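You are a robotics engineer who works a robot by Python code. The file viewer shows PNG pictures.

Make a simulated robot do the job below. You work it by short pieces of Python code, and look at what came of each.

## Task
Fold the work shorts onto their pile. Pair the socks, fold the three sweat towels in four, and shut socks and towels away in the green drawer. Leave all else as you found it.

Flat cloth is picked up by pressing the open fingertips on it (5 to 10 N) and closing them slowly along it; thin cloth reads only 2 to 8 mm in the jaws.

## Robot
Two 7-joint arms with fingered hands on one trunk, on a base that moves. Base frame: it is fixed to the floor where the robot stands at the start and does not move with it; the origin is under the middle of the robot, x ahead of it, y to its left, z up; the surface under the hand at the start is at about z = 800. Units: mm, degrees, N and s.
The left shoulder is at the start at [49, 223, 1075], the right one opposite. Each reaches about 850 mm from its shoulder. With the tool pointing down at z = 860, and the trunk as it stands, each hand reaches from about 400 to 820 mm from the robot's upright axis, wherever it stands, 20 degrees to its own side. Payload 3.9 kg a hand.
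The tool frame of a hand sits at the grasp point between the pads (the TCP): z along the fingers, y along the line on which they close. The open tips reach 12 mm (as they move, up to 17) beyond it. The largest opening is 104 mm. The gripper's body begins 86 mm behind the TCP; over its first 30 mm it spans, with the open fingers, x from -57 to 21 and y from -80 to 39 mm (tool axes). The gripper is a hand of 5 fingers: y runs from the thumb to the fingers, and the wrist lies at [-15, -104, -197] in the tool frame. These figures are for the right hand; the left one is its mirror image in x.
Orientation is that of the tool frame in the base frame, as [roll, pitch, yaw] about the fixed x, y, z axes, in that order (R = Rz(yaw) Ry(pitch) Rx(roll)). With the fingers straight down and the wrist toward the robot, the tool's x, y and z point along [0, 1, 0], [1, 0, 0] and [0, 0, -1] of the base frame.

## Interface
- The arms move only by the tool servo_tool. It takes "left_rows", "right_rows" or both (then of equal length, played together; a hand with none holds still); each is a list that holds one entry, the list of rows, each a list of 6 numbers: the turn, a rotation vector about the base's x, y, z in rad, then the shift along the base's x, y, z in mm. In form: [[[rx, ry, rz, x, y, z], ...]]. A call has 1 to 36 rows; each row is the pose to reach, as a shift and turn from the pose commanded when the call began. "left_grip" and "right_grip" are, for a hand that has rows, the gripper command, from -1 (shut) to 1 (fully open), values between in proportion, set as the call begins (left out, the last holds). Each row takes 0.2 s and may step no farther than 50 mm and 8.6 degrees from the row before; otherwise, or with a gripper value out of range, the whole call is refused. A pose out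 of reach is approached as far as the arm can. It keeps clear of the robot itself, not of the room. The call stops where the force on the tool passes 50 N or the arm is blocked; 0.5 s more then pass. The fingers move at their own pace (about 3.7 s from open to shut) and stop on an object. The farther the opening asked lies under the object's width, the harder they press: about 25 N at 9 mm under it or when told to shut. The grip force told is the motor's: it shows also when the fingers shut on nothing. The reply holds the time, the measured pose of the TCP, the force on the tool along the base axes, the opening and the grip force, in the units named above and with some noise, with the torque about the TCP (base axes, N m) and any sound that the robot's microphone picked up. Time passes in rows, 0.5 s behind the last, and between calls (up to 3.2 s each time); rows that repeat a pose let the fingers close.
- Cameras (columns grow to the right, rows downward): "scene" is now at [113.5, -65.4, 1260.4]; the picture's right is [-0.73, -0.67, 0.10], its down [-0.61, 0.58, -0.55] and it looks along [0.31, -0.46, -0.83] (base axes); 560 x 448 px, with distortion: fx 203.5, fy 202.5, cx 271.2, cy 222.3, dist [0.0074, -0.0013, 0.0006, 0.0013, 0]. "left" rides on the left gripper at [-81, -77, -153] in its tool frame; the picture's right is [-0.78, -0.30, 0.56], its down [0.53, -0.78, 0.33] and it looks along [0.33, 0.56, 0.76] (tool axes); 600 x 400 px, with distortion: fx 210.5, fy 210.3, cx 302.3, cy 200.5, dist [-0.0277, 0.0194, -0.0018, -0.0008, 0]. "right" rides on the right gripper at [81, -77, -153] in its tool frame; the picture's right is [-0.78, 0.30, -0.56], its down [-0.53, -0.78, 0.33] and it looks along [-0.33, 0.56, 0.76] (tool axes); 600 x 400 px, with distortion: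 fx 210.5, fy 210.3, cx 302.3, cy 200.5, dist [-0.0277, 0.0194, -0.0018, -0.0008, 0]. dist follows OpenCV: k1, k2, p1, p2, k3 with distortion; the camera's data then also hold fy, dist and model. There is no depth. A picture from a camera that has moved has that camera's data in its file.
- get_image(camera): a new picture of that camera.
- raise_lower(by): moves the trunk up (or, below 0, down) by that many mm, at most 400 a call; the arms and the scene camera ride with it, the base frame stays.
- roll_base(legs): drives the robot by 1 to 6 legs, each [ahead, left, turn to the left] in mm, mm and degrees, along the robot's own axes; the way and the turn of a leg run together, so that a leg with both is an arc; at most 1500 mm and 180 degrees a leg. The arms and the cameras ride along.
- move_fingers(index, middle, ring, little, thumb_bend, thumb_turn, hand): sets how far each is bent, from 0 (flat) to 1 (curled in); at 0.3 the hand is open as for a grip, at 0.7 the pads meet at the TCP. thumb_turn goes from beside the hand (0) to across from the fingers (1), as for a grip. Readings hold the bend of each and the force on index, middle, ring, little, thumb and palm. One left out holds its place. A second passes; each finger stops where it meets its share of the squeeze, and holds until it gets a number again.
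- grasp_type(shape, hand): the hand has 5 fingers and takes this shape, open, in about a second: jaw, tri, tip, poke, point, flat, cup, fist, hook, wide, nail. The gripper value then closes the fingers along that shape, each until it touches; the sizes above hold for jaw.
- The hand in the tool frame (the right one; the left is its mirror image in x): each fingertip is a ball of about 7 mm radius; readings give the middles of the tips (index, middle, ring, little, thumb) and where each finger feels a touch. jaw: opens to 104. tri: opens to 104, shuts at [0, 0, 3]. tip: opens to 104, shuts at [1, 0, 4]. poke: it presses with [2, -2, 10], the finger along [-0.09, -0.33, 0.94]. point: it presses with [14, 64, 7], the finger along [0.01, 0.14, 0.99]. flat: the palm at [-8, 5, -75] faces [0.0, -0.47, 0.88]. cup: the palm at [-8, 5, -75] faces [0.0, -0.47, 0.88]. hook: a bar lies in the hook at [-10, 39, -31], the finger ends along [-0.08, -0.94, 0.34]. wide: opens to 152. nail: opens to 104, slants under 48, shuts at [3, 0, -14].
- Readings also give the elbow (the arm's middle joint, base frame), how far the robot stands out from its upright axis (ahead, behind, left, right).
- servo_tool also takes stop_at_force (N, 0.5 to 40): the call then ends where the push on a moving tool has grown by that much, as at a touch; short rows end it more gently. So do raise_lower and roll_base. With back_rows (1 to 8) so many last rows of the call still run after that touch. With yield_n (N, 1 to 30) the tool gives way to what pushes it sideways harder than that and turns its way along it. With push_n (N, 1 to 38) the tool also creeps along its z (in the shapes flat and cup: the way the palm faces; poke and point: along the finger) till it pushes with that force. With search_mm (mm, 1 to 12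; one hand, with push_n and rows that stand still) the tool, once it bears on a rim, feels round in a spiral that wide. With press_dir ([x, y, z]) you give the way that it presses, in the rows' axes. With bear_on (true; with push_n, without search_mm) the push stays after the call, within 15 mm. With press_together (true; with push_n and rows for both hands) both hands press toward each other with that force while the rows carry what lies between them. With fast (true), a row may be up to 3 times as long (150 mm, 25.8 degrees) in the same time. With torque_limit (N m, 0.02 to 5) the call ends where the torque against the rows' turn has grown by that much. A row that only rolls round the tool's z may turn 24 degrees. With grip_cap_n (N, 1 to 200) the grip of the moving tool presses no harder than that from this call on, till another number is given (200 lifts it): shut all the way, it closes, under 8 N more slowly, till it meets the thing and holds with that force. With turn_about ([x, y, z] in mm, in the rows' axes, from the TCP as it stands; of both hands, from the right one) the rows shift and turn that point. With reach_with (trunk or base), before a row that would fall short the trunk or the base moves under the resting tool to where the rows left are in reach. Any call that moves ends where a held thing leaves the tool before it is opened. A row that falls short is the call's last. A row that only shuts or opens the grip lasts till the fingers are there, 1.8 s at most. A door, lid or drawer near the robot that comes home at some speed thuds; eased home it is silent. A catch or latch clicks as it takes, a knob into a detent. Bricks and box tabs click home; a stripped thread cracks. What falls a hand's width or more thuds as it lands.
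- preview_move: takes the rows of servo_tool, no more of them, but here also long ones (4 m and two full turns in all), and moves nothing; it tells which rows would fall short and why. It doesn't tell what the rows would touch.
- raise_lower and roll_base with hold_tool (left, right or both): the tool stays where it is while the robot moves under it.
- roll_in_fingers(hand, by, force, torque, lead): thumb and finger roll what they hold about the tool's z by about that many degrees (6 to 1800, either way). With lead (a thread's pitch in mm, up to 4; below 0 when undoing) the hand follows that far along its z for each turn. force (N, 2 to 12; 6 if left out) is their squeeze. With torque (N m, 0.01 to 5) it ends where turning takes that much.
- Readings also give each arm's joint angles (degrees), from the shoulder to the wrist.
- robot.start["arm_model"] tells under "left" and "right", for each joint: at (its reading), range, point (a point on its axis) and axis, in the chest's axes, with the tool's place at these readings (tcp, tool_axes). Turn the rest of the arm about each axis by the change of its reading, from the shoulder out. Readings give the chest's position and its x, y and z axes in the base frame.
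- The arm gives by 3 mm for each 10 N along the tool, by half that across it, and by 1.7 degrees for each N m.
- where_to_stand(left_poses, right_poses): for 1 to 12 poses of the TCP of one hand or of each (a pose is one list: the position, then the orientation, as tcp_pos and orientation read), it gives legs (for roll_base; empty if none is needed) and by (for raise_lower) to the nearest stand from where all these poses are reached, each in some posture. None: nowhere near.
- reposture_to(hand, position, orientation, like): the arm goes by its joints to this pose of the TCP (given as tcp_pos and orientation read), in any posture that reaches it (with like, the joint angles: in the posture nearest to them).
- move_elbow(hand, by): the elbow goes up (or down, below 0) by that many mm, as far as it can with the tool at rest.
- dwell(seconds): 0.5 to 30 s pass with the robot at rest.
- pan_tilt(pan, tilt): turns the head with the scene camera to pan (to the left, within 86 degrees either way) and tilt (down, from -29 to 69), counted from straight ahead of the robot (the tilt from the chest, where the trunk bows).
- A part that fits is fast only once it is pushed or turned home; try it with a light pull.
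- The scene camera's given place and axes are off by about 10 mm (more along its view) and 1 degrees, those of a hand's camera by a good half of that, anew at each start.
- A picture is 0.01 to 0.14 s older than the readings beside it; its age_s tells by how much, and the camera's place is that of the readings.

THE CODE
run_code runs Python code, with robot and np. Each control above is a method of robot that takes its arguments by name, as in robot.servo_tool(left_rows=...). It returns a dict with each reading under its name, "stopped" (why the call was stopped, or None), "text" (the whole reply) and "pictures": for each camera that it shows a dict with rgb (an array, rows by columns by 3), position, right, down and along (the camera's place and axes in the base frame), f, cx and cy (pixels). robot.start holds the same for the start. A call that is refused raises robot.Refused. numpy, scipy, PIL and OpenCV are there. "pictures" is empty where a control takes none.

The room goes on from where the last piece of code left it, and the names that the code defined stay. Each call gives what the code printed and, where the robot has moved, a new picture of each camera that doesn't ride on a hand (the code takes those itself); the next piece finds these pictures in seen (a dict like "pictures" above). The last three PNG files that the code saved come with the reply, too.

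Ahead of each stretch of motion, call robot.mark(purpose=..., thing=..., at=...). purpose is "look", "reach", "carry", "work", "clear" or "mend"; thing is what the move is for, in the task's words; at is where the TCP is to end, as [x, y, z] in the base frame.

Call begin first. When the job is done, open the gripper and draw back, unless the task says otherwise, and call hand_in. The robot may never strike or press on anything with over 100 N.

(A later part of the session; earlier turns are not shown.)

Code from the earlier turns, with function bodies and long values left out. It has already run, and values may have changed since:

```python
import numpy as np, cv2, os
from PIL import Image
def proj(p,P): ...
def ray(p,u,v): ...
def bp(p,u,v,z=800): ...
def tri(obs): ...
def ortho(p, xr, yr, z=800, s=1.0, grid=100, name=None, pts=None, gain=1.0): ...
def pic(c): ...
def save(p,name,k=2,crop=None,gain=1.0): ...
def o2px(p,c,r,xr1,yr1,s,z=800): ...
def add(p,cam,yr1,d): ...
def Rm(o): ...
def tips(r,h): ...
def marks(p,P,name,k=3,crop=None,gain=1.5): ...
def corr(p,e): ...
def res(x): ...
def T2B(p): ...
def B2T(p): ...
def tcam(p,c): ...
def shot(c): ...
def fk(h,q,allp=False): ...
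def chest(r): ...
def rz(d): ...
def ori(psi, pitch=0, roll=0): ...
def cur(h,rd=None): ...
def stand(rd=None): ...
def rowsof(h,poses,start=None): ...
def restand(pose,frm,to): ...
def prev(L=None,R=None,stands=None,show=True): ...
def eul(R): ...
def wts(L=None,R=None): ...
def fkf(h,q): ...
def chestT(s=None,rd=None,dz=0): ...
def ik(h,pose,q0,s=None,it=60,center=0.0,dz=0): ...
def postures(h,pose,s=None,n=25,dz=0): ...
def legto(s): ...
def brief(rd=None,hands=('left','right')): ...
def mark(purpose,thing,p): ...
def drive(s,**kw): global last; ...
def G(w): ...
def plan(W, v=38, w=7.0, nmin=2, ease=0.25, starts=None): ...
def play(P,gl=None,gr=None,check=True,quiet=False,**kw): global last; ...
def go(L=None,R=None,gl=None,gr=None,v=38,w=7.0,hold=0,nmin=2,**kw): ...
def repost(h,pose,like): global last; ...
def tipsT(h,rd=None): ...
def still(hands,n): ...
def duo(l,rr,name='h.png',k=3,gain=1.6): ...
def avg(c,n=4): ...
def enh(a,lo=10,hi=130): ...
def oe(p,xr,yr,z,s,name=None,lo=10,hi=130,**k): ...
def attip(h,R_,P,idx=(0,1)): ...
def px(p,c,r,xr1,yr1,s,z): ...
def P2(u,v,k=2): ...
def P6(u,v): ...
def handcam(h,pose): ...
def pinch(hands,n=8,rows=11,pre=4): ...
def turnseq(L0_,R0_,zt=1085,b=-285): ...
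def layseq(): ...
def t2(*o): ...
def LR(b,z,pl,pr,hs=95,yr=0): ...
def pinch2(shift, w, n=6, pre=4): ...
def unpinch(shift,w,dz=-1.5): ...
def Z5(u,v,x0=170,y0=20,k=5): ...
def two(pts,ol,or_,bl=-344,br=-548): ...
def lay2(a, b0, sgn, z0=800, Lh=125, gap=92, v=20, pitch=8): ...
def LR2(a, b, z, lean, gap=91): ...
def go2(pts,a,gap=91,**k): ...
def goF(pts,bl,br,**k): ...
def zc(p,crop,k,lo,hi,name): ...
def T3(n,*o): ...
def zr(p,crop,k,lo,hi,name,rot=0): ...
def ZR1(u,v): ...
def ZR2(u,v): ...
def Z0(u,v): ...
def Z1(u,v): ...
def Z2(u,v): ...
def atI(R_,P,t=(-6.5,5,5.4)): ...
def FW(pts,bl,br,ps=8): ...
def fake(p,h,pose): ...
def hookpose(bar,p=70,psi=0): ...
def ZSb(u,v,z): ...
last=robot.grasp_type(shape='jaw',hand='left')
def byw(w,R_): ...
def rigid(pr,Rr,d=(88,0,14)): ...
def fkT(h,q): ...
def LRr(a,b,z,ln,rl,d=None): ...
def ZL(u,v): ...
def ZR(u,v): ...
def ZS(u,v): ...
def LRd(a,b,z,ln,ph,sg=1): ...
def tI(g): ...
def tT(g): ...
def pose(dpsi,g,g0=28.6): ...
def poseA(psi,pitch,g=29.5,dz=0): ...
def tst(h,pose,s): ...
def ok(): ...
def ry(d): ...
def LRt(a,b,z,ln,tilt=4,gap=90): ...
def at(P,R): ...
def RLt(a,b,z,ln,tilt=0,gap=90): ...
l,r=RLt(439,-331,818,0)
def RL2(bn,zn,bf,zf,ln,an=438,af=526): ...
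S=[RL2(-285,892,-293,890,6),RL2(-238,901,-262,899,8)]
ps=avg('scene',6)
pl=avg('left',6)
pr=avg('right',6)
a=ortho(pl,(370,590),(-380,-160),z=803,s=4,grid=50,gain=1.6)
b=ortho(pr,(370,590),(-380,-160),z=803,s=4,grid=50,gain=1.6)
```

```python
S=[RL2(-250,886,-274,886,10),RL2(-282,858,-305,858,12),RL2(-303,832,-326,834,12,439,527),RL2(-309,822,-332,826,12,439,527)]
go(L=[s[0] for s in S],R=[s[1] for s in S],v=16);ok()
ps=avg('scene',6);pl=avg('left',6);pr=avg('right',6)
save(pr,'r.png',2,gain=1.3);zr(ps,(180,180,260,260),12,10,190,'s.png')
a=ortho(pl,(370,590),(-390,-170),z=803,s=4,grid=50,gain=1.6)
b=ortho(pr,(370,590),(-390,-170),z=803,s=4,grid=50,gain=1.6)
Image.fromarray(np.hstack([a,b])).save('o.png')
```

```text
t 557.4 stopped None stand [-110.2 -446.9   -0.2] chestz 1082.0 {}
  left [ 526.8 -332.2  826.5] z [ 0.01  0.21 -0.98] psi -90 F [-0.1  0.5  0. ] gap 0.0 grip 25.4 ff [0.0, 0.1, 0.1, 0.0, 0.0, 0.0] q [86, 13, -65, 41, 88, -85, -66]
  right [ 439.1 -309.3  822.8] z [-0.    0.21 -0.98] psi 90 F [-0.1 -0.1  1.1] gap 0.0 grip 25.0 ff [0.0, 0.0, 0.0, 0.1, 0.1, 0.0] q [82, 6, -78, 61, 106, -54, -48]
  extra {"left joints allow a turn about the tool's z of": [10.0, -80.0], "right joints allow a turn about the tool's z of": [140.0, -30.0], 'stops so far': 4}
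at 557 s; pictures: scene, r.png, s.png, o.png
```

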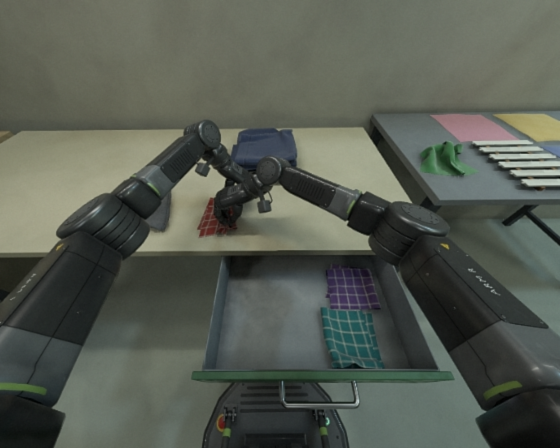

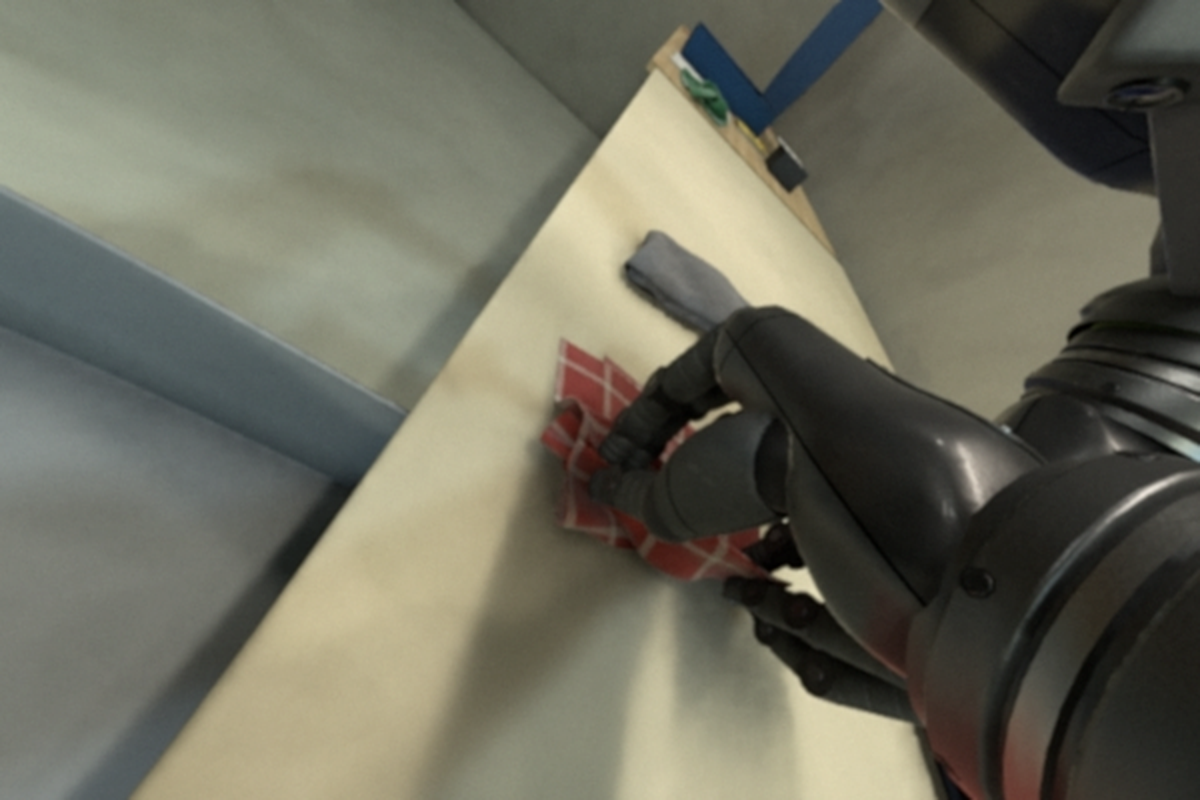

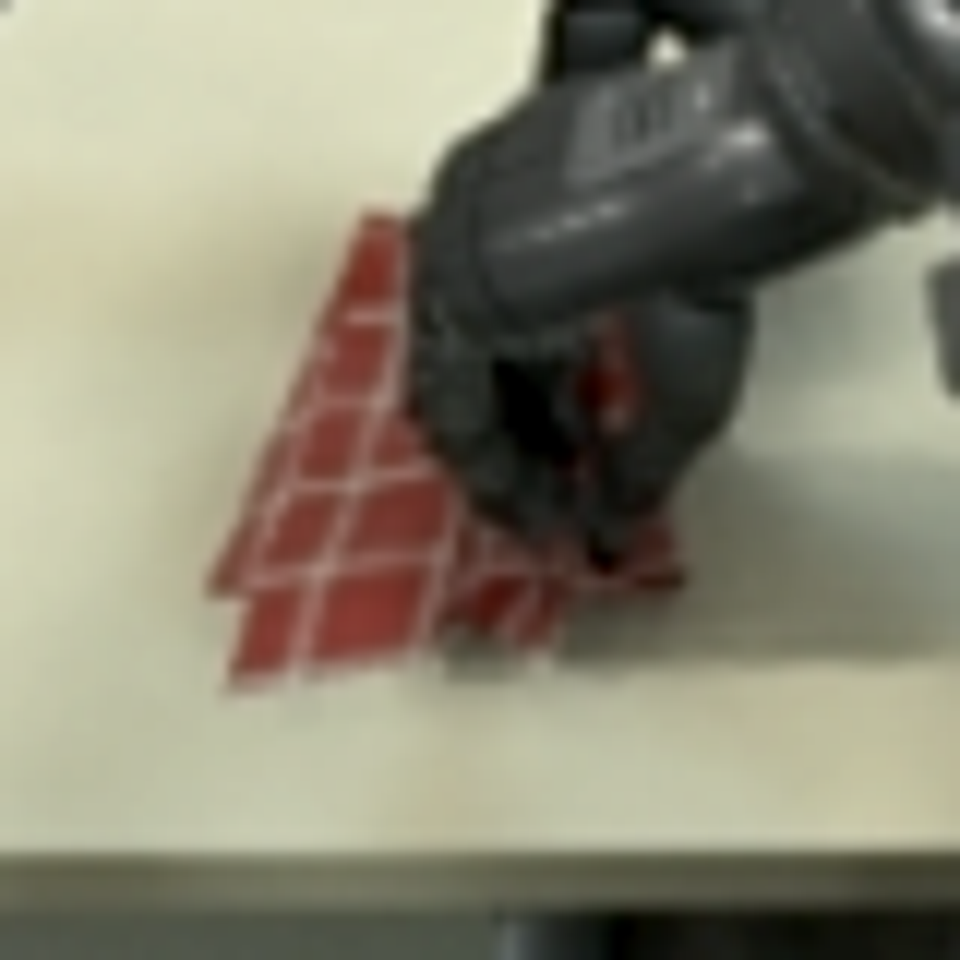

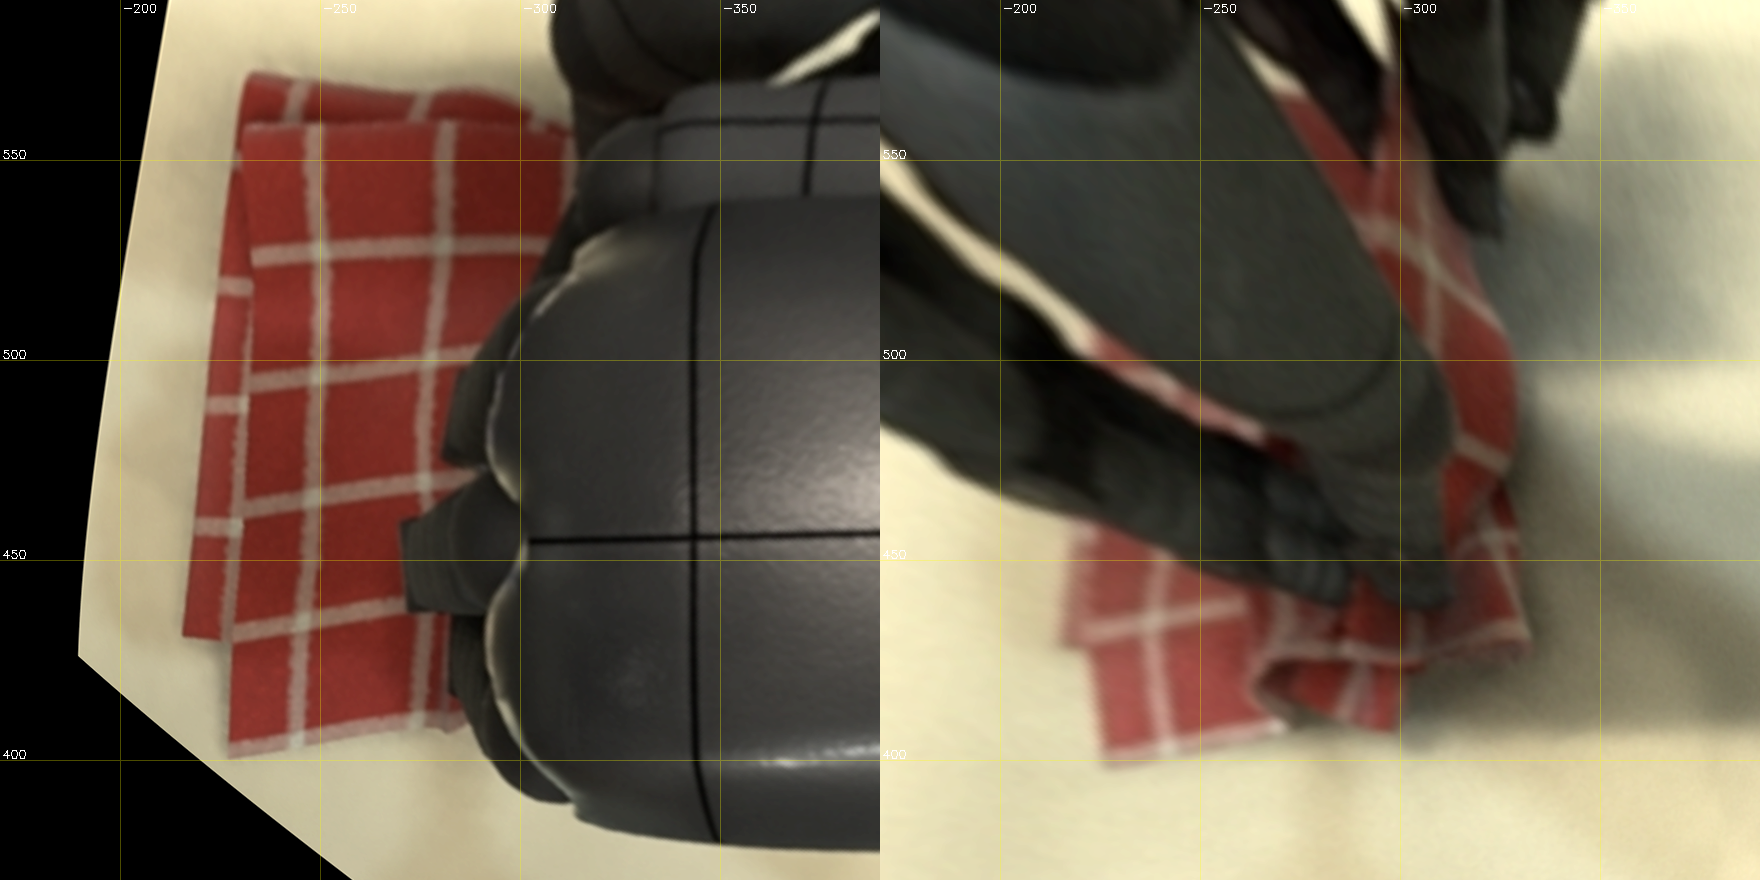

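```python
p,R_=cur('right')
R2=ori(90,24)
P=[(p+[0,-4,1],R_),(p+[0,-8,3],R_),(p+[0,-12,5],R_),(p+[0,-17,8],ori(90,14)),(p+[1,-23,12],ori(90,17)),(p+[1,-29,16],ori(90,20)),(p+[2,-35,19],ori(90,22)),(p+[2,-40,20],R2),(p+[2,-42,20],R2)]
play({'right':P},gr=G(46));ok()
ps=avg('scene',6);pl=avg('left',6);pr=avg('right',6)
zr(pr,(235,135,415,315),6,5,170,'r.png');zr(ps,(180,180,260,260),12,10,190,'s.png')
T=tipsT('right');print(T.round())
a=ortho(pl,(370,590),(-390,-170),z=803,s=4,grid=50,gain=1.6,pts=T)
b=ortho(pr,(370,590),(-390,-170),z=803,s=4,grid=50,gain=1.6,pts=T)
Image.fromarray(np.hstack([a,b])).save('o.png')
```

```text
t 560.3 stopped None stand [-110.2 -446.9   -0.2] chestz 1082.8 {}
  right [ 440.3 -350.6  842.6] z [-0.    0.41 -0.91] psi 90 F [-0.3 -0.3 -0.1] gap 46.1 grip 0.1 ff [0.0, 0.1, 0.1, 0.0, 0.0, 0.1] q [76, 16, -70, 69, 113, -52, -57]
  extra {"right joints allow a turn about the tool's z of": [30.0, -50.0], 'stops so far': 4}
[[ 434. -321.  851.]
 [ 452. -322.  851.]
 [ 467. -323.  855.]
 [ 484. -326.  866.]
 [ 440. -378.  827.]]
at 560 s; pictures: scene, r.png, s.png, o.png
```

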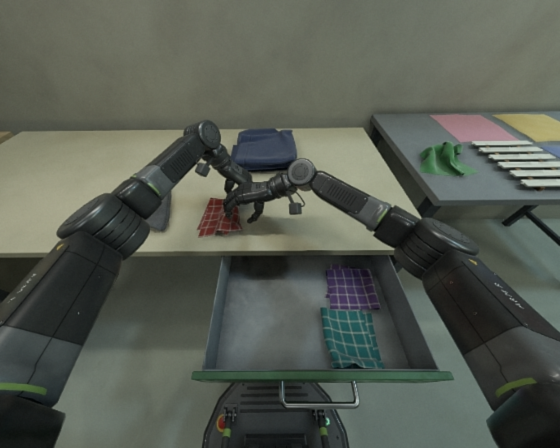

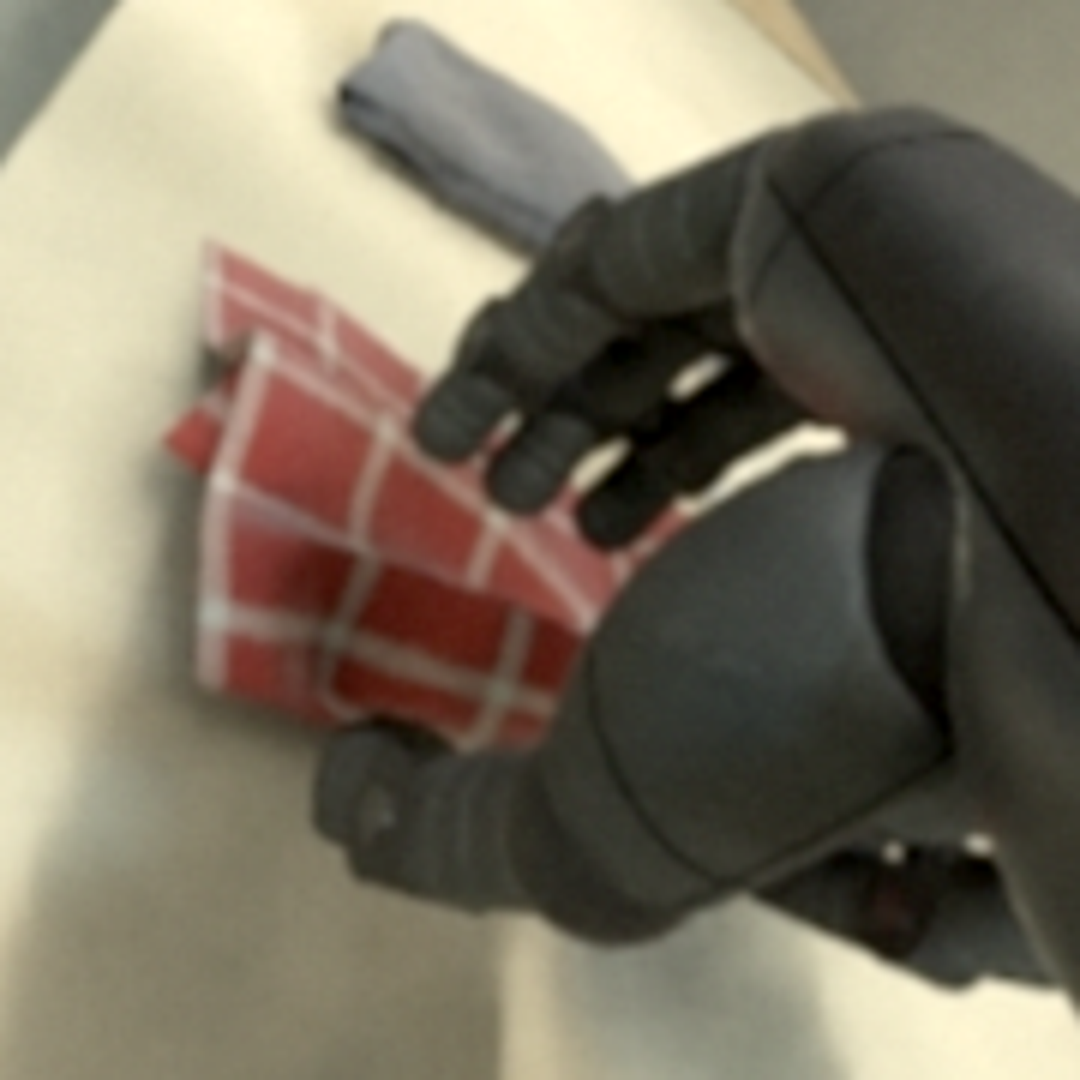

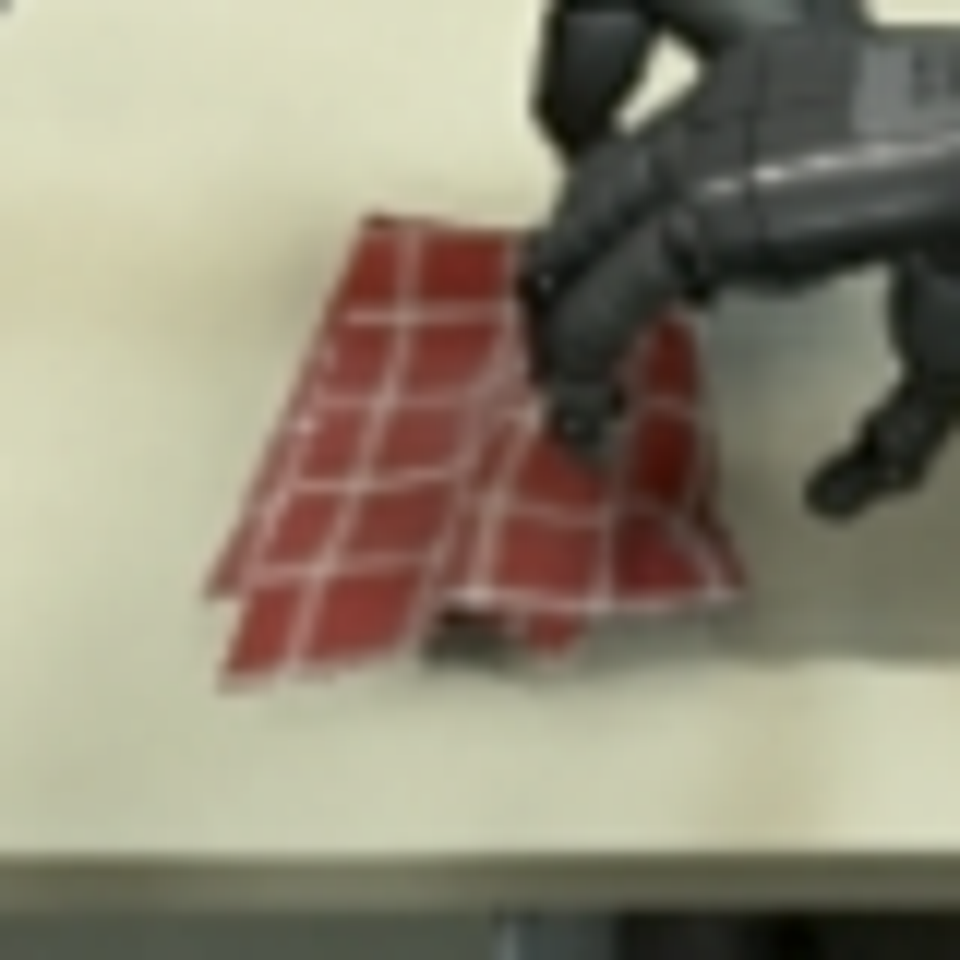

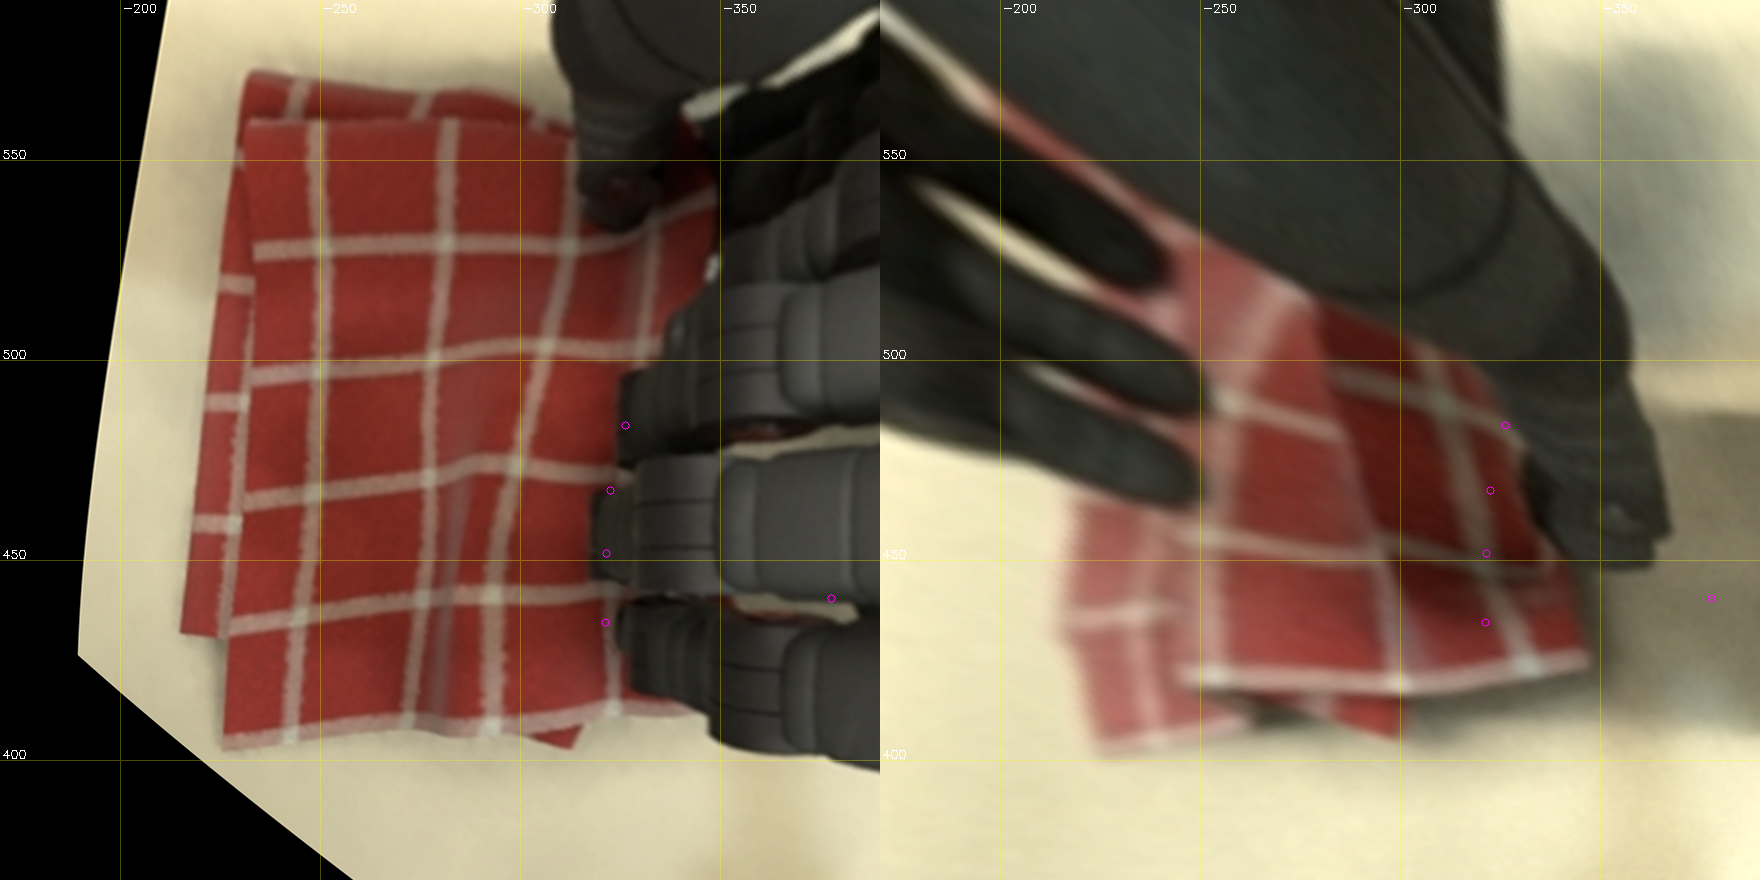

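```python
Rv=ry(-28)@ori(90,4)
mark('look','red sweat towel',[415,-262,868])
go(R=[([425,-315,866],ry(-12)@ori(90,14)),([412,-262,868],Rv)],gr=G(20),v=28,w=8);ok()
pr=avg('right',10);ps=avg('scene',6);pl=avg('left',6)
print(pr['position'].round())
u,v=map(int,proj(pr,[415,-295,812]));print(u,v)
zr(pr,(u-75,v-75,u+75,v+75),7,5,170,'r.png',rot=0)
save(pr,'r2.png',2,gain=1.3)
ortho(pl,(370,590),(-390,-170),z=803,s=4,grid=50,gain=1.6,name='o.png');
```

```text
t 562.0 stopped None stand [-110.2 -446.9   -0.2] chestz 1082.2 {}
  right [ 412.5 -261.6  867.5] z [ 0.47  0.07 -0.88] psi 92 F [-0.5 -0.4  0.7] gap 17.3 grip 0.1 ff [0.0, 0.0, 0.0, 0.0, 0.1, 0.1] q [94, 5, -92, 85, 66, -43, -10]
  extra {"right joints allow a turn about the tool's z of": [100.0, -60.0], 'stops so far': 4}
[ 272. -352.  955.]
246 269
at 562 s; pictures: scene, r.png, r2.png, o.png
```

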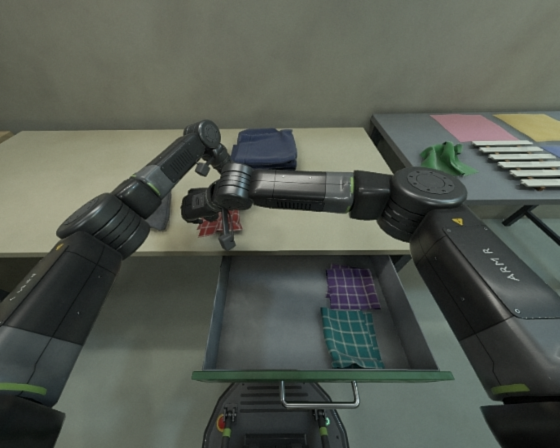

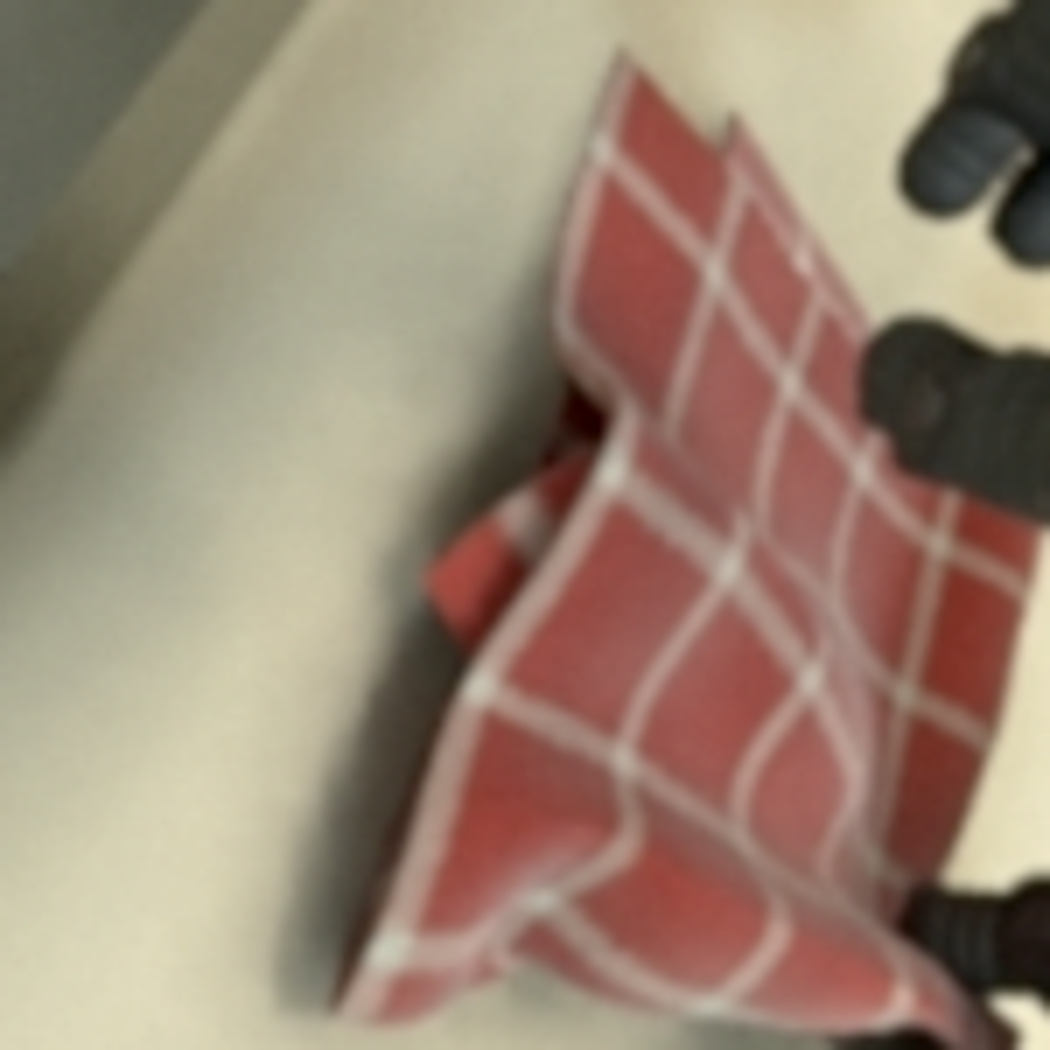

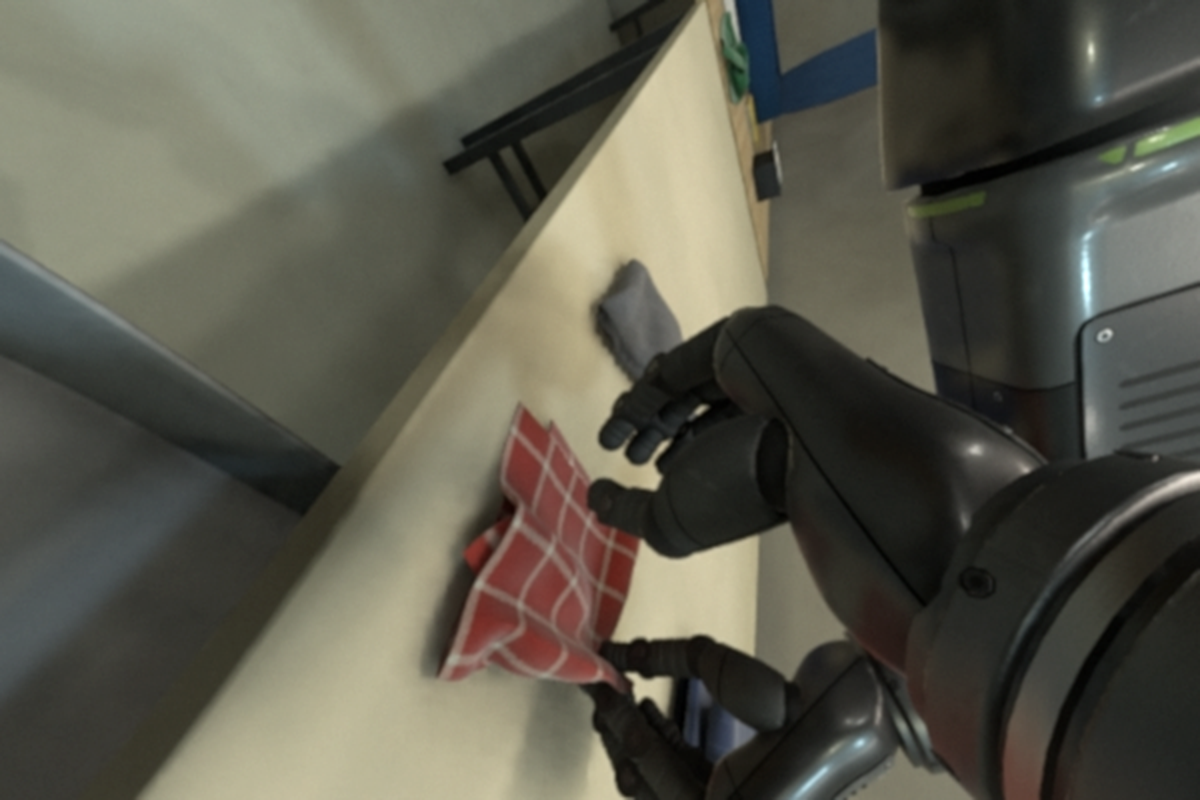

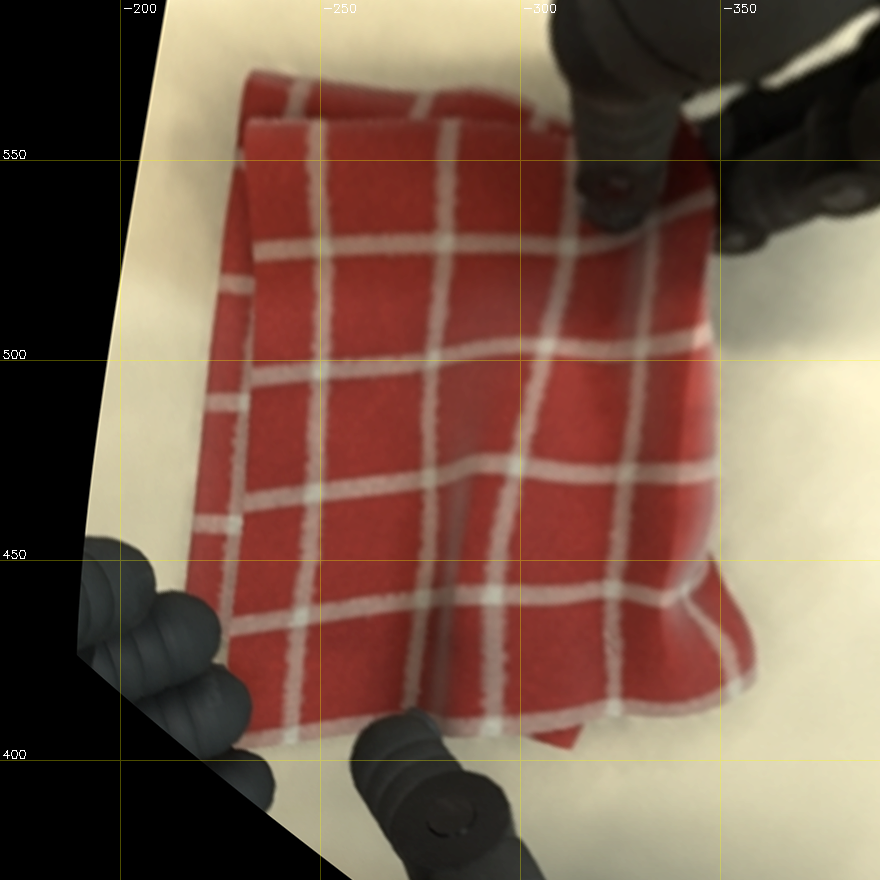

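```python
g=9
ti=np.array([5.9,g/2+8.5,4.3]);tt=np.array([0,-g/2-8.5,3.2])
Rq=ry(-25)@ori(90,-2)
Pi=np.array([438,-240,815.])
p=Pi-Rq@ti
print(p,'thumb',p+Rq@tt,'thumb open',p+Rq@[0,-60,2],'mid',p+Rq@[-11,13,4])
mark('mend','red sweat towel',p)
go(R=[(p+[-4,0,20],Rq),(p,Rq)],gr=G(g),v=18,hold=1);ok()
print(tipsT('right').round(1), last['right_finger bends'] if 'right_finger bends' in last else [k for k in last if k.startswith('right')])
pr=avg('right',6)
ortho(pr,(370,590),(-390,-170),z=803,s=4,grid=50,gain=1.6,name='o.png',pts=tipsT('right'));
```

```text
[ 441.3393253  -252.84201292  821.79938312] thumb [ 442.49914077 -265.94577206  819.31215083] thumb open [ 441.29909705 -312.87526153  821.88565288] mid [ 453.18989336 -239.98953015  822.41397533]
t 564.1 stopped None stand [-110.2 -446.9   -0.2] chestz 1082.8 {}
  right [ 442.  -253.9  821.8] z [ 0.43 -0.04 -0.9 ] psi 89 F [-0.5  0.1  0.4] gap 7.4 grip 0.2 ff [0.0, 0.0, 0.0, 0.0, 0.0, 0.0] q [91, -2, -94, 71, 71, -44, -19]
  extra {"right joints allow a turn about the tool's z of": [100.0, -40.0], 'stops so far': 4}
[[ 437.8 -243.5  815.3]
 [ 453.2 -241.7  822.8]
 [ 466.4 -241.4  833.6]
 [ 475.  -238.8  849.6]
 [ 443.  -265.7  819.5]] ['right_tcp_pos', 'right_orientation', 'right_contact_force', 'right_moment', 'right_finger_gap', 'right_grasp_force', 'right_shape', 'right_bend', 'right_finger forces', 'right_fingertips', 'right_joint angles', 'right_elbow', "right joints allow a turn about the tool's z of"]
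at 564 s; pictures: scene, o.png
```

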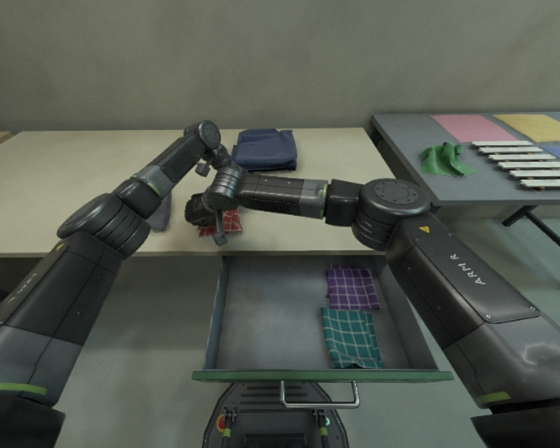

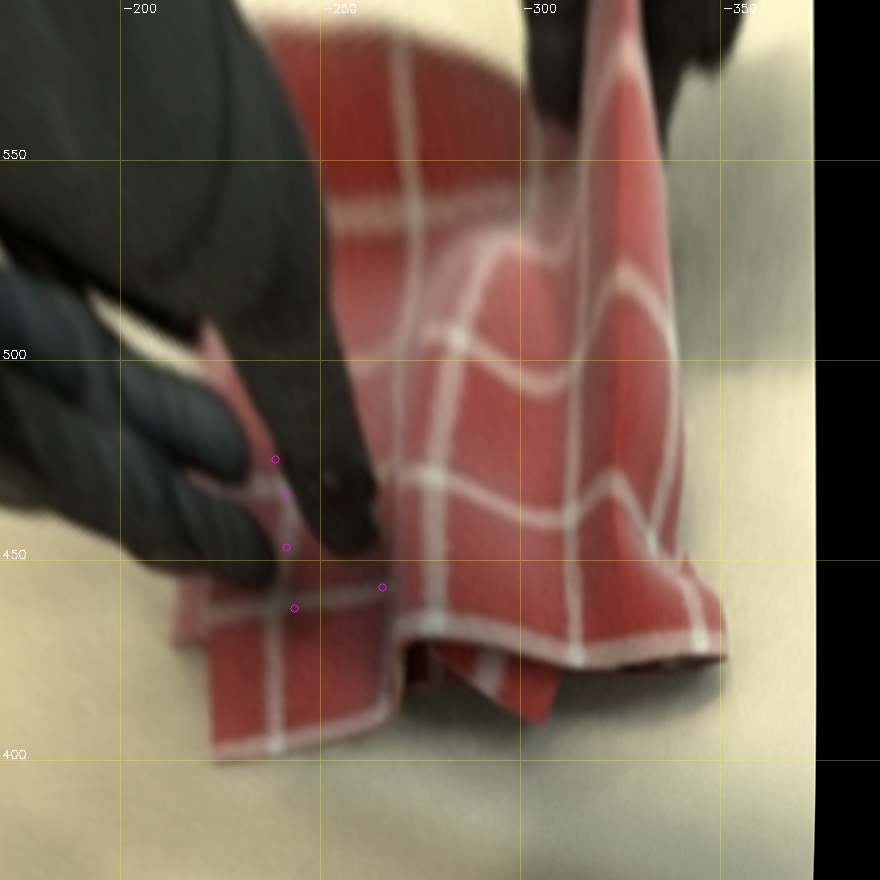

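```python
p,R_=cur('right');print(last['right_bend'])
p1=p+[0,3.5,-4]
play({'right':[(p+[0,3.5,0],R_),(p1,R_)]+[(p1,R_)]*6},push_n=6,press_dir=[0,0,-1],check=False);ok()
print(tipsT('right').round(1))
last=robot.move_fingers(hand='right',thumb_bend=0.42);brief(hands=['right']);print(tipsT('right').round(1),last['right_bend'])
pr=avg('right',6)
ortho(pr,(370,590),(-390,-170),z=803,s=4,grid=50,gain=1.6,name='o.png',pts=tipsT('right'));
```

```text
[0.67, 0.66, 0.66, 0.66, 0.67, 1.0]
t 566.2 stopped None stand [-110.2 -446.9   -0.2] chestz 1082.9 {}
  right [ 441.6 -249.8  817.2] z [ 0.43 -0.03 -0.9 ] psi 89 F [-0.7 -0.6  6.7] gap 6.5 grip 0.0 ff [0.0, 0.0, 0.0, 0.1, 0.1, 0.0] q [90, -3, -94, 70, 70, -44, -19]
  extra {'left_mean force': [0.42, 0.45, 0.02], 'right_mean force': [-0.33, 0.1, 6.85], "right joints allow a turn about the tool's z of": [100.0, -40.0], 'stops so far': 4}
[[ 437.7 -240.2  810.5]
 [ 452.7 -237.6  818.3]
 [ 466.  -237.4  829.1]
 [ 474.5 -234.8  845.2]
 [ 442.6 -261.6  814.9]]
t 567.1 stopped None stand [-110.2 -446.9   -0.2] chestz 1082.8 {}
  right [ 441.3 -249.7  816.7] z [ 0.43 -0.03 -0.9 ] psi 89 F [-1.  -0.8  6.5] gap 39.6 grip 0.1 ff [0.0, 0.0, 0.0, 0.0, 0.1, 0.1] q [90, -3, -94, 70, 71, -44, -19]
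  extra {'left_mean force': [0.41, 0.46, 0.02], 'right_mean force': [-1.1, -0.7, 6.51], 'stops so far': 4}
[[ 437.7 -239.   810.2]
 [ 452.5 -237.5  817.8]
 [ 465.8 -237.3  828.6]
 [ 474.3 -234.7  844.6]
 [ 445.7 -292.8  818.4]] [0.67, 0.66, 0.66, 0.66, 0.46, 1.0]
at 567 s; pictures: scene, o.png
```

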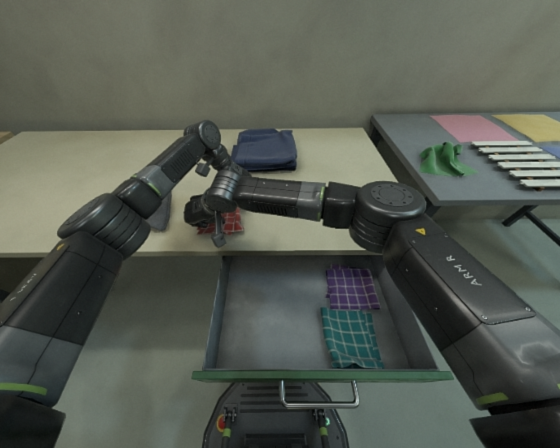

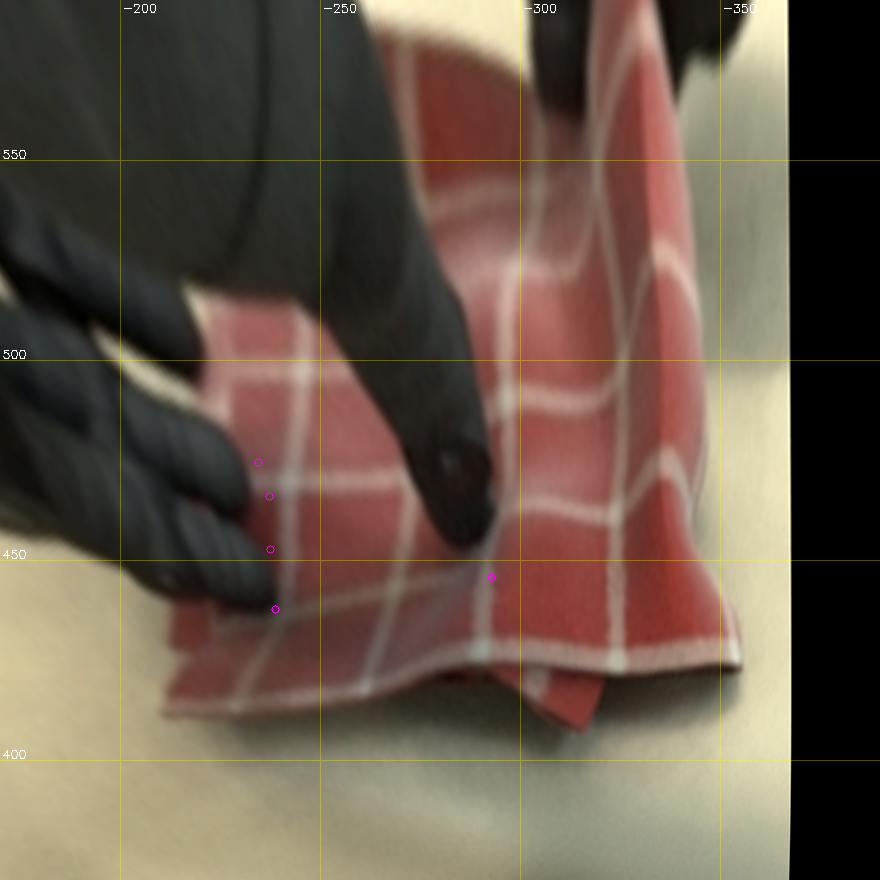

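```python
p,R_=cur('right');ti=np.array(last['right_fingertips'][0]);A=tipsT('right')[0]
Rq2=ry(-25)@ori(90,3.0)
q=A-Rq2@ti+[0,0,-1.0]
play({'right':[(q,Rq2)]*2},check=False);ok()
print(tipsT('right').round(1))
last=robot.move_fingers(hand='right',thumb_bend=0.2);brief(hands=['right']);print(tipsT('right').round(1),last['right_bend'])
pr=avg('right',6)
ortho(pr,(370,590),(-390,-170),z=803,s=4,grid=50,gain=1.6,name='o.png',pts=tipsT('right'));
```

```text
t 568.2 stopped None stand [-110.2 -446.9   -0.2] chestz 1082.9 {}
  right [ 441.9 -250.2  815.8] z [ 0.42  0.05 -0.91] psi 91 F [-1.1 -1.   7.3] gap 40.3 grip 0.0 ff [0.0, 0.0, 0.1, 0.0, 0.0, 0.0] q [88, 0, -92, 71, 72, -40, -22]
  extra {"right joints allow a turn about the tool's z of": [120.0, -50.0], 'stops so far': 4}
[[ 437.9 -239.1  810.1]
 [ 452.7 -237.8  817.8]
 [ 466.  -238.1  828.5]
 [ 474.6 -236.5  844.6]
 [ 447.4 -293.2  814.2]]
t 569.1 stopped None stand [-110.2 -446.9   -0.2] chestz 1082.8 {}
  right [ 441.9 -250.4  815.7] z [ 0.42  0.05 -0.91] psi 91 F [-1.  -0.6  7.1] gap 63.4 grip 0.1 ff [0.0, 0.1, 0.0, 0.0, 0.0, 0.0] q [88, 0, -92, 71, 72, -40, -22]
  extra {'left_mean force': [0.29, 0.39, 0.1], 'right_mean force': [-1.16, -0.36, 7.21], 'stops so far': 4}
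[[ 437.9 -239.3  810.1]
 [ 452.7 -238.   817.7]
 [ 466.  -238.3  828.4]
 [ 474.6 -236.7  844.6]
 [ 449.9 -315.5  818.1]] [0.67, 0.66, 0.66, 0.66, 0.26, 1.0]
at 569 s; pictures: scene, o.png
```

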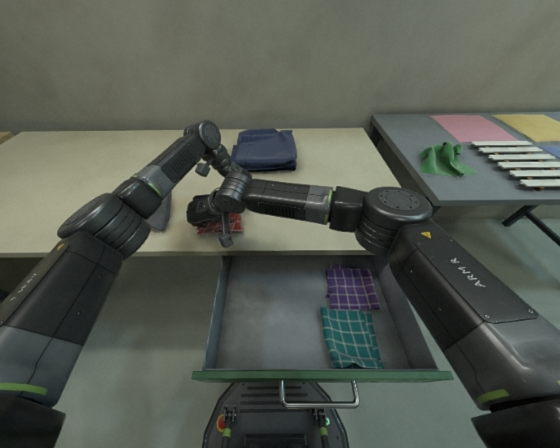

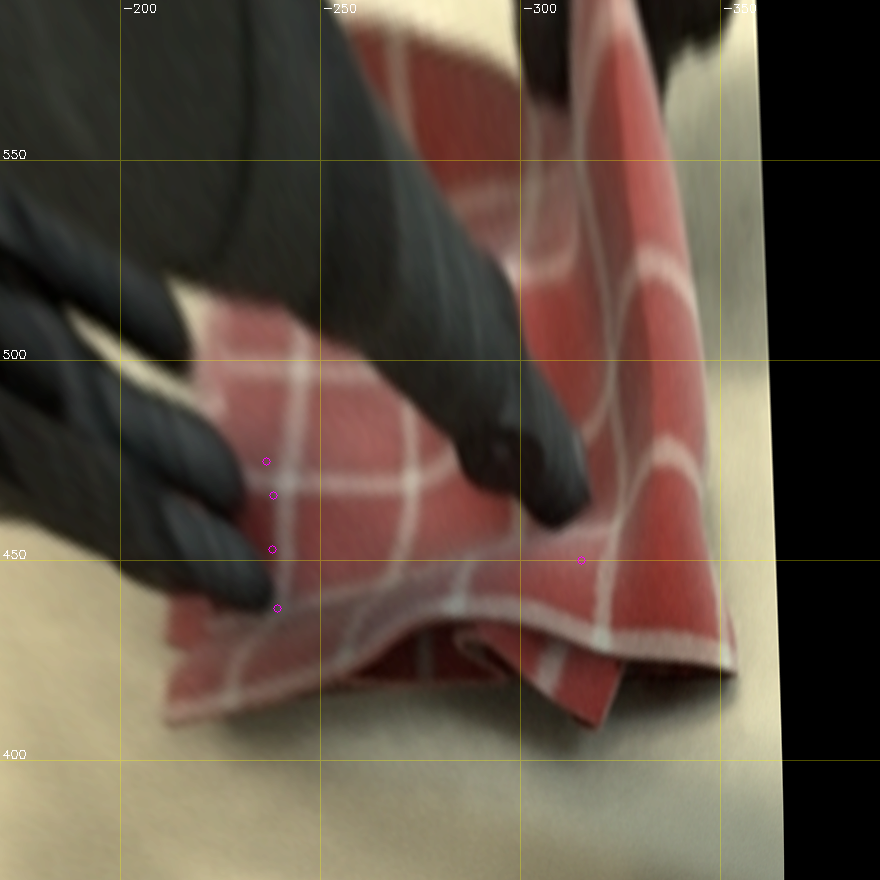

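```python
pL,RL=cur('left')
mark('mend','red sweat towel',[446,-326,818])
go(L=[([521,-323,852],RL)],v=14);ok()
p,R_=cur('right')
Rn=ry(-9)@ori(90,1)
go(R=[(p+[-2,-2,20],R_),([441,-310,852],ry(-14)@ori(90,3)),([444,-327,832],Rn)],gr=G(72),v=24,hold=2);ok()
T=tipsT('right');print(T.round(1))
pr=avg('right',6);pl=avg('left',6);ps=avg('scene',6)
zr(pr,(215,135,415,335),5,5,170,'r.png');zr(ps,(180,180,260,260),12,10,190,'s.png')
a=ortho(pl,(370,590),(-400,-180),z=803,s=4,grid=50,gain=1.6,pts=T)
b=ortho(pr,(370,590),(-400,-180),z=803,s=4,grid=50,gain=1.6,pts=T)
Image.fromarray(np.hstack([a,b])).save('o.png')
```

```text
t 570.0 stopped None stand [-110.2 -446.9   -0.2] chestz 1082.9 {}
  left [ 520.6 -322.9  851.9] z [ 0.01  0.21 -0.98] psi -90 F [ 0.1  0.2 -0.5] gap 0.0 grip 24.8 ff [0.0, 0.0, 0.0, 0.1, 0.0, 0.0] q [88, 16, -67, 45, 91, -86, -63]
  extra {"left joints allow a turn about the tool's z of": [10.0, -70.0], 'stops so far': 4}
t 571.8 stopped None stand [-110.2 -446.9   -0.2] chestz 1082.1 {}
  right [ 443.7 -327.6  828.3] z [ 0.15  0.02 -0.99] psi 90 F [-0.8  0.4  0.3] gap 71.0 grip 0.1 ff [0.0, 0.0, 0.0, 0.1, 0.0, 0.1] q [89, 8, -85, 68, 95, -54, -37]
  extra {'left_mean force': [0.62, 0.32, -0.1], 'right_mean force': [-0.56, 0.32, 0.07], "right joints allow a turn about the tool's z of": [140.0, -40.0], 'stops so far': 4}
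[[ 437.8 -284.7  823.8]
 [ 454.7 -285.   826.7]
 [ 470.6 -284.4  833.5]
 [ 484.  -282.4  849.1]
 [ 444.6 -371.   824.6]]
at 572 s; pictures: scene, r.png, s.png, o.png
```

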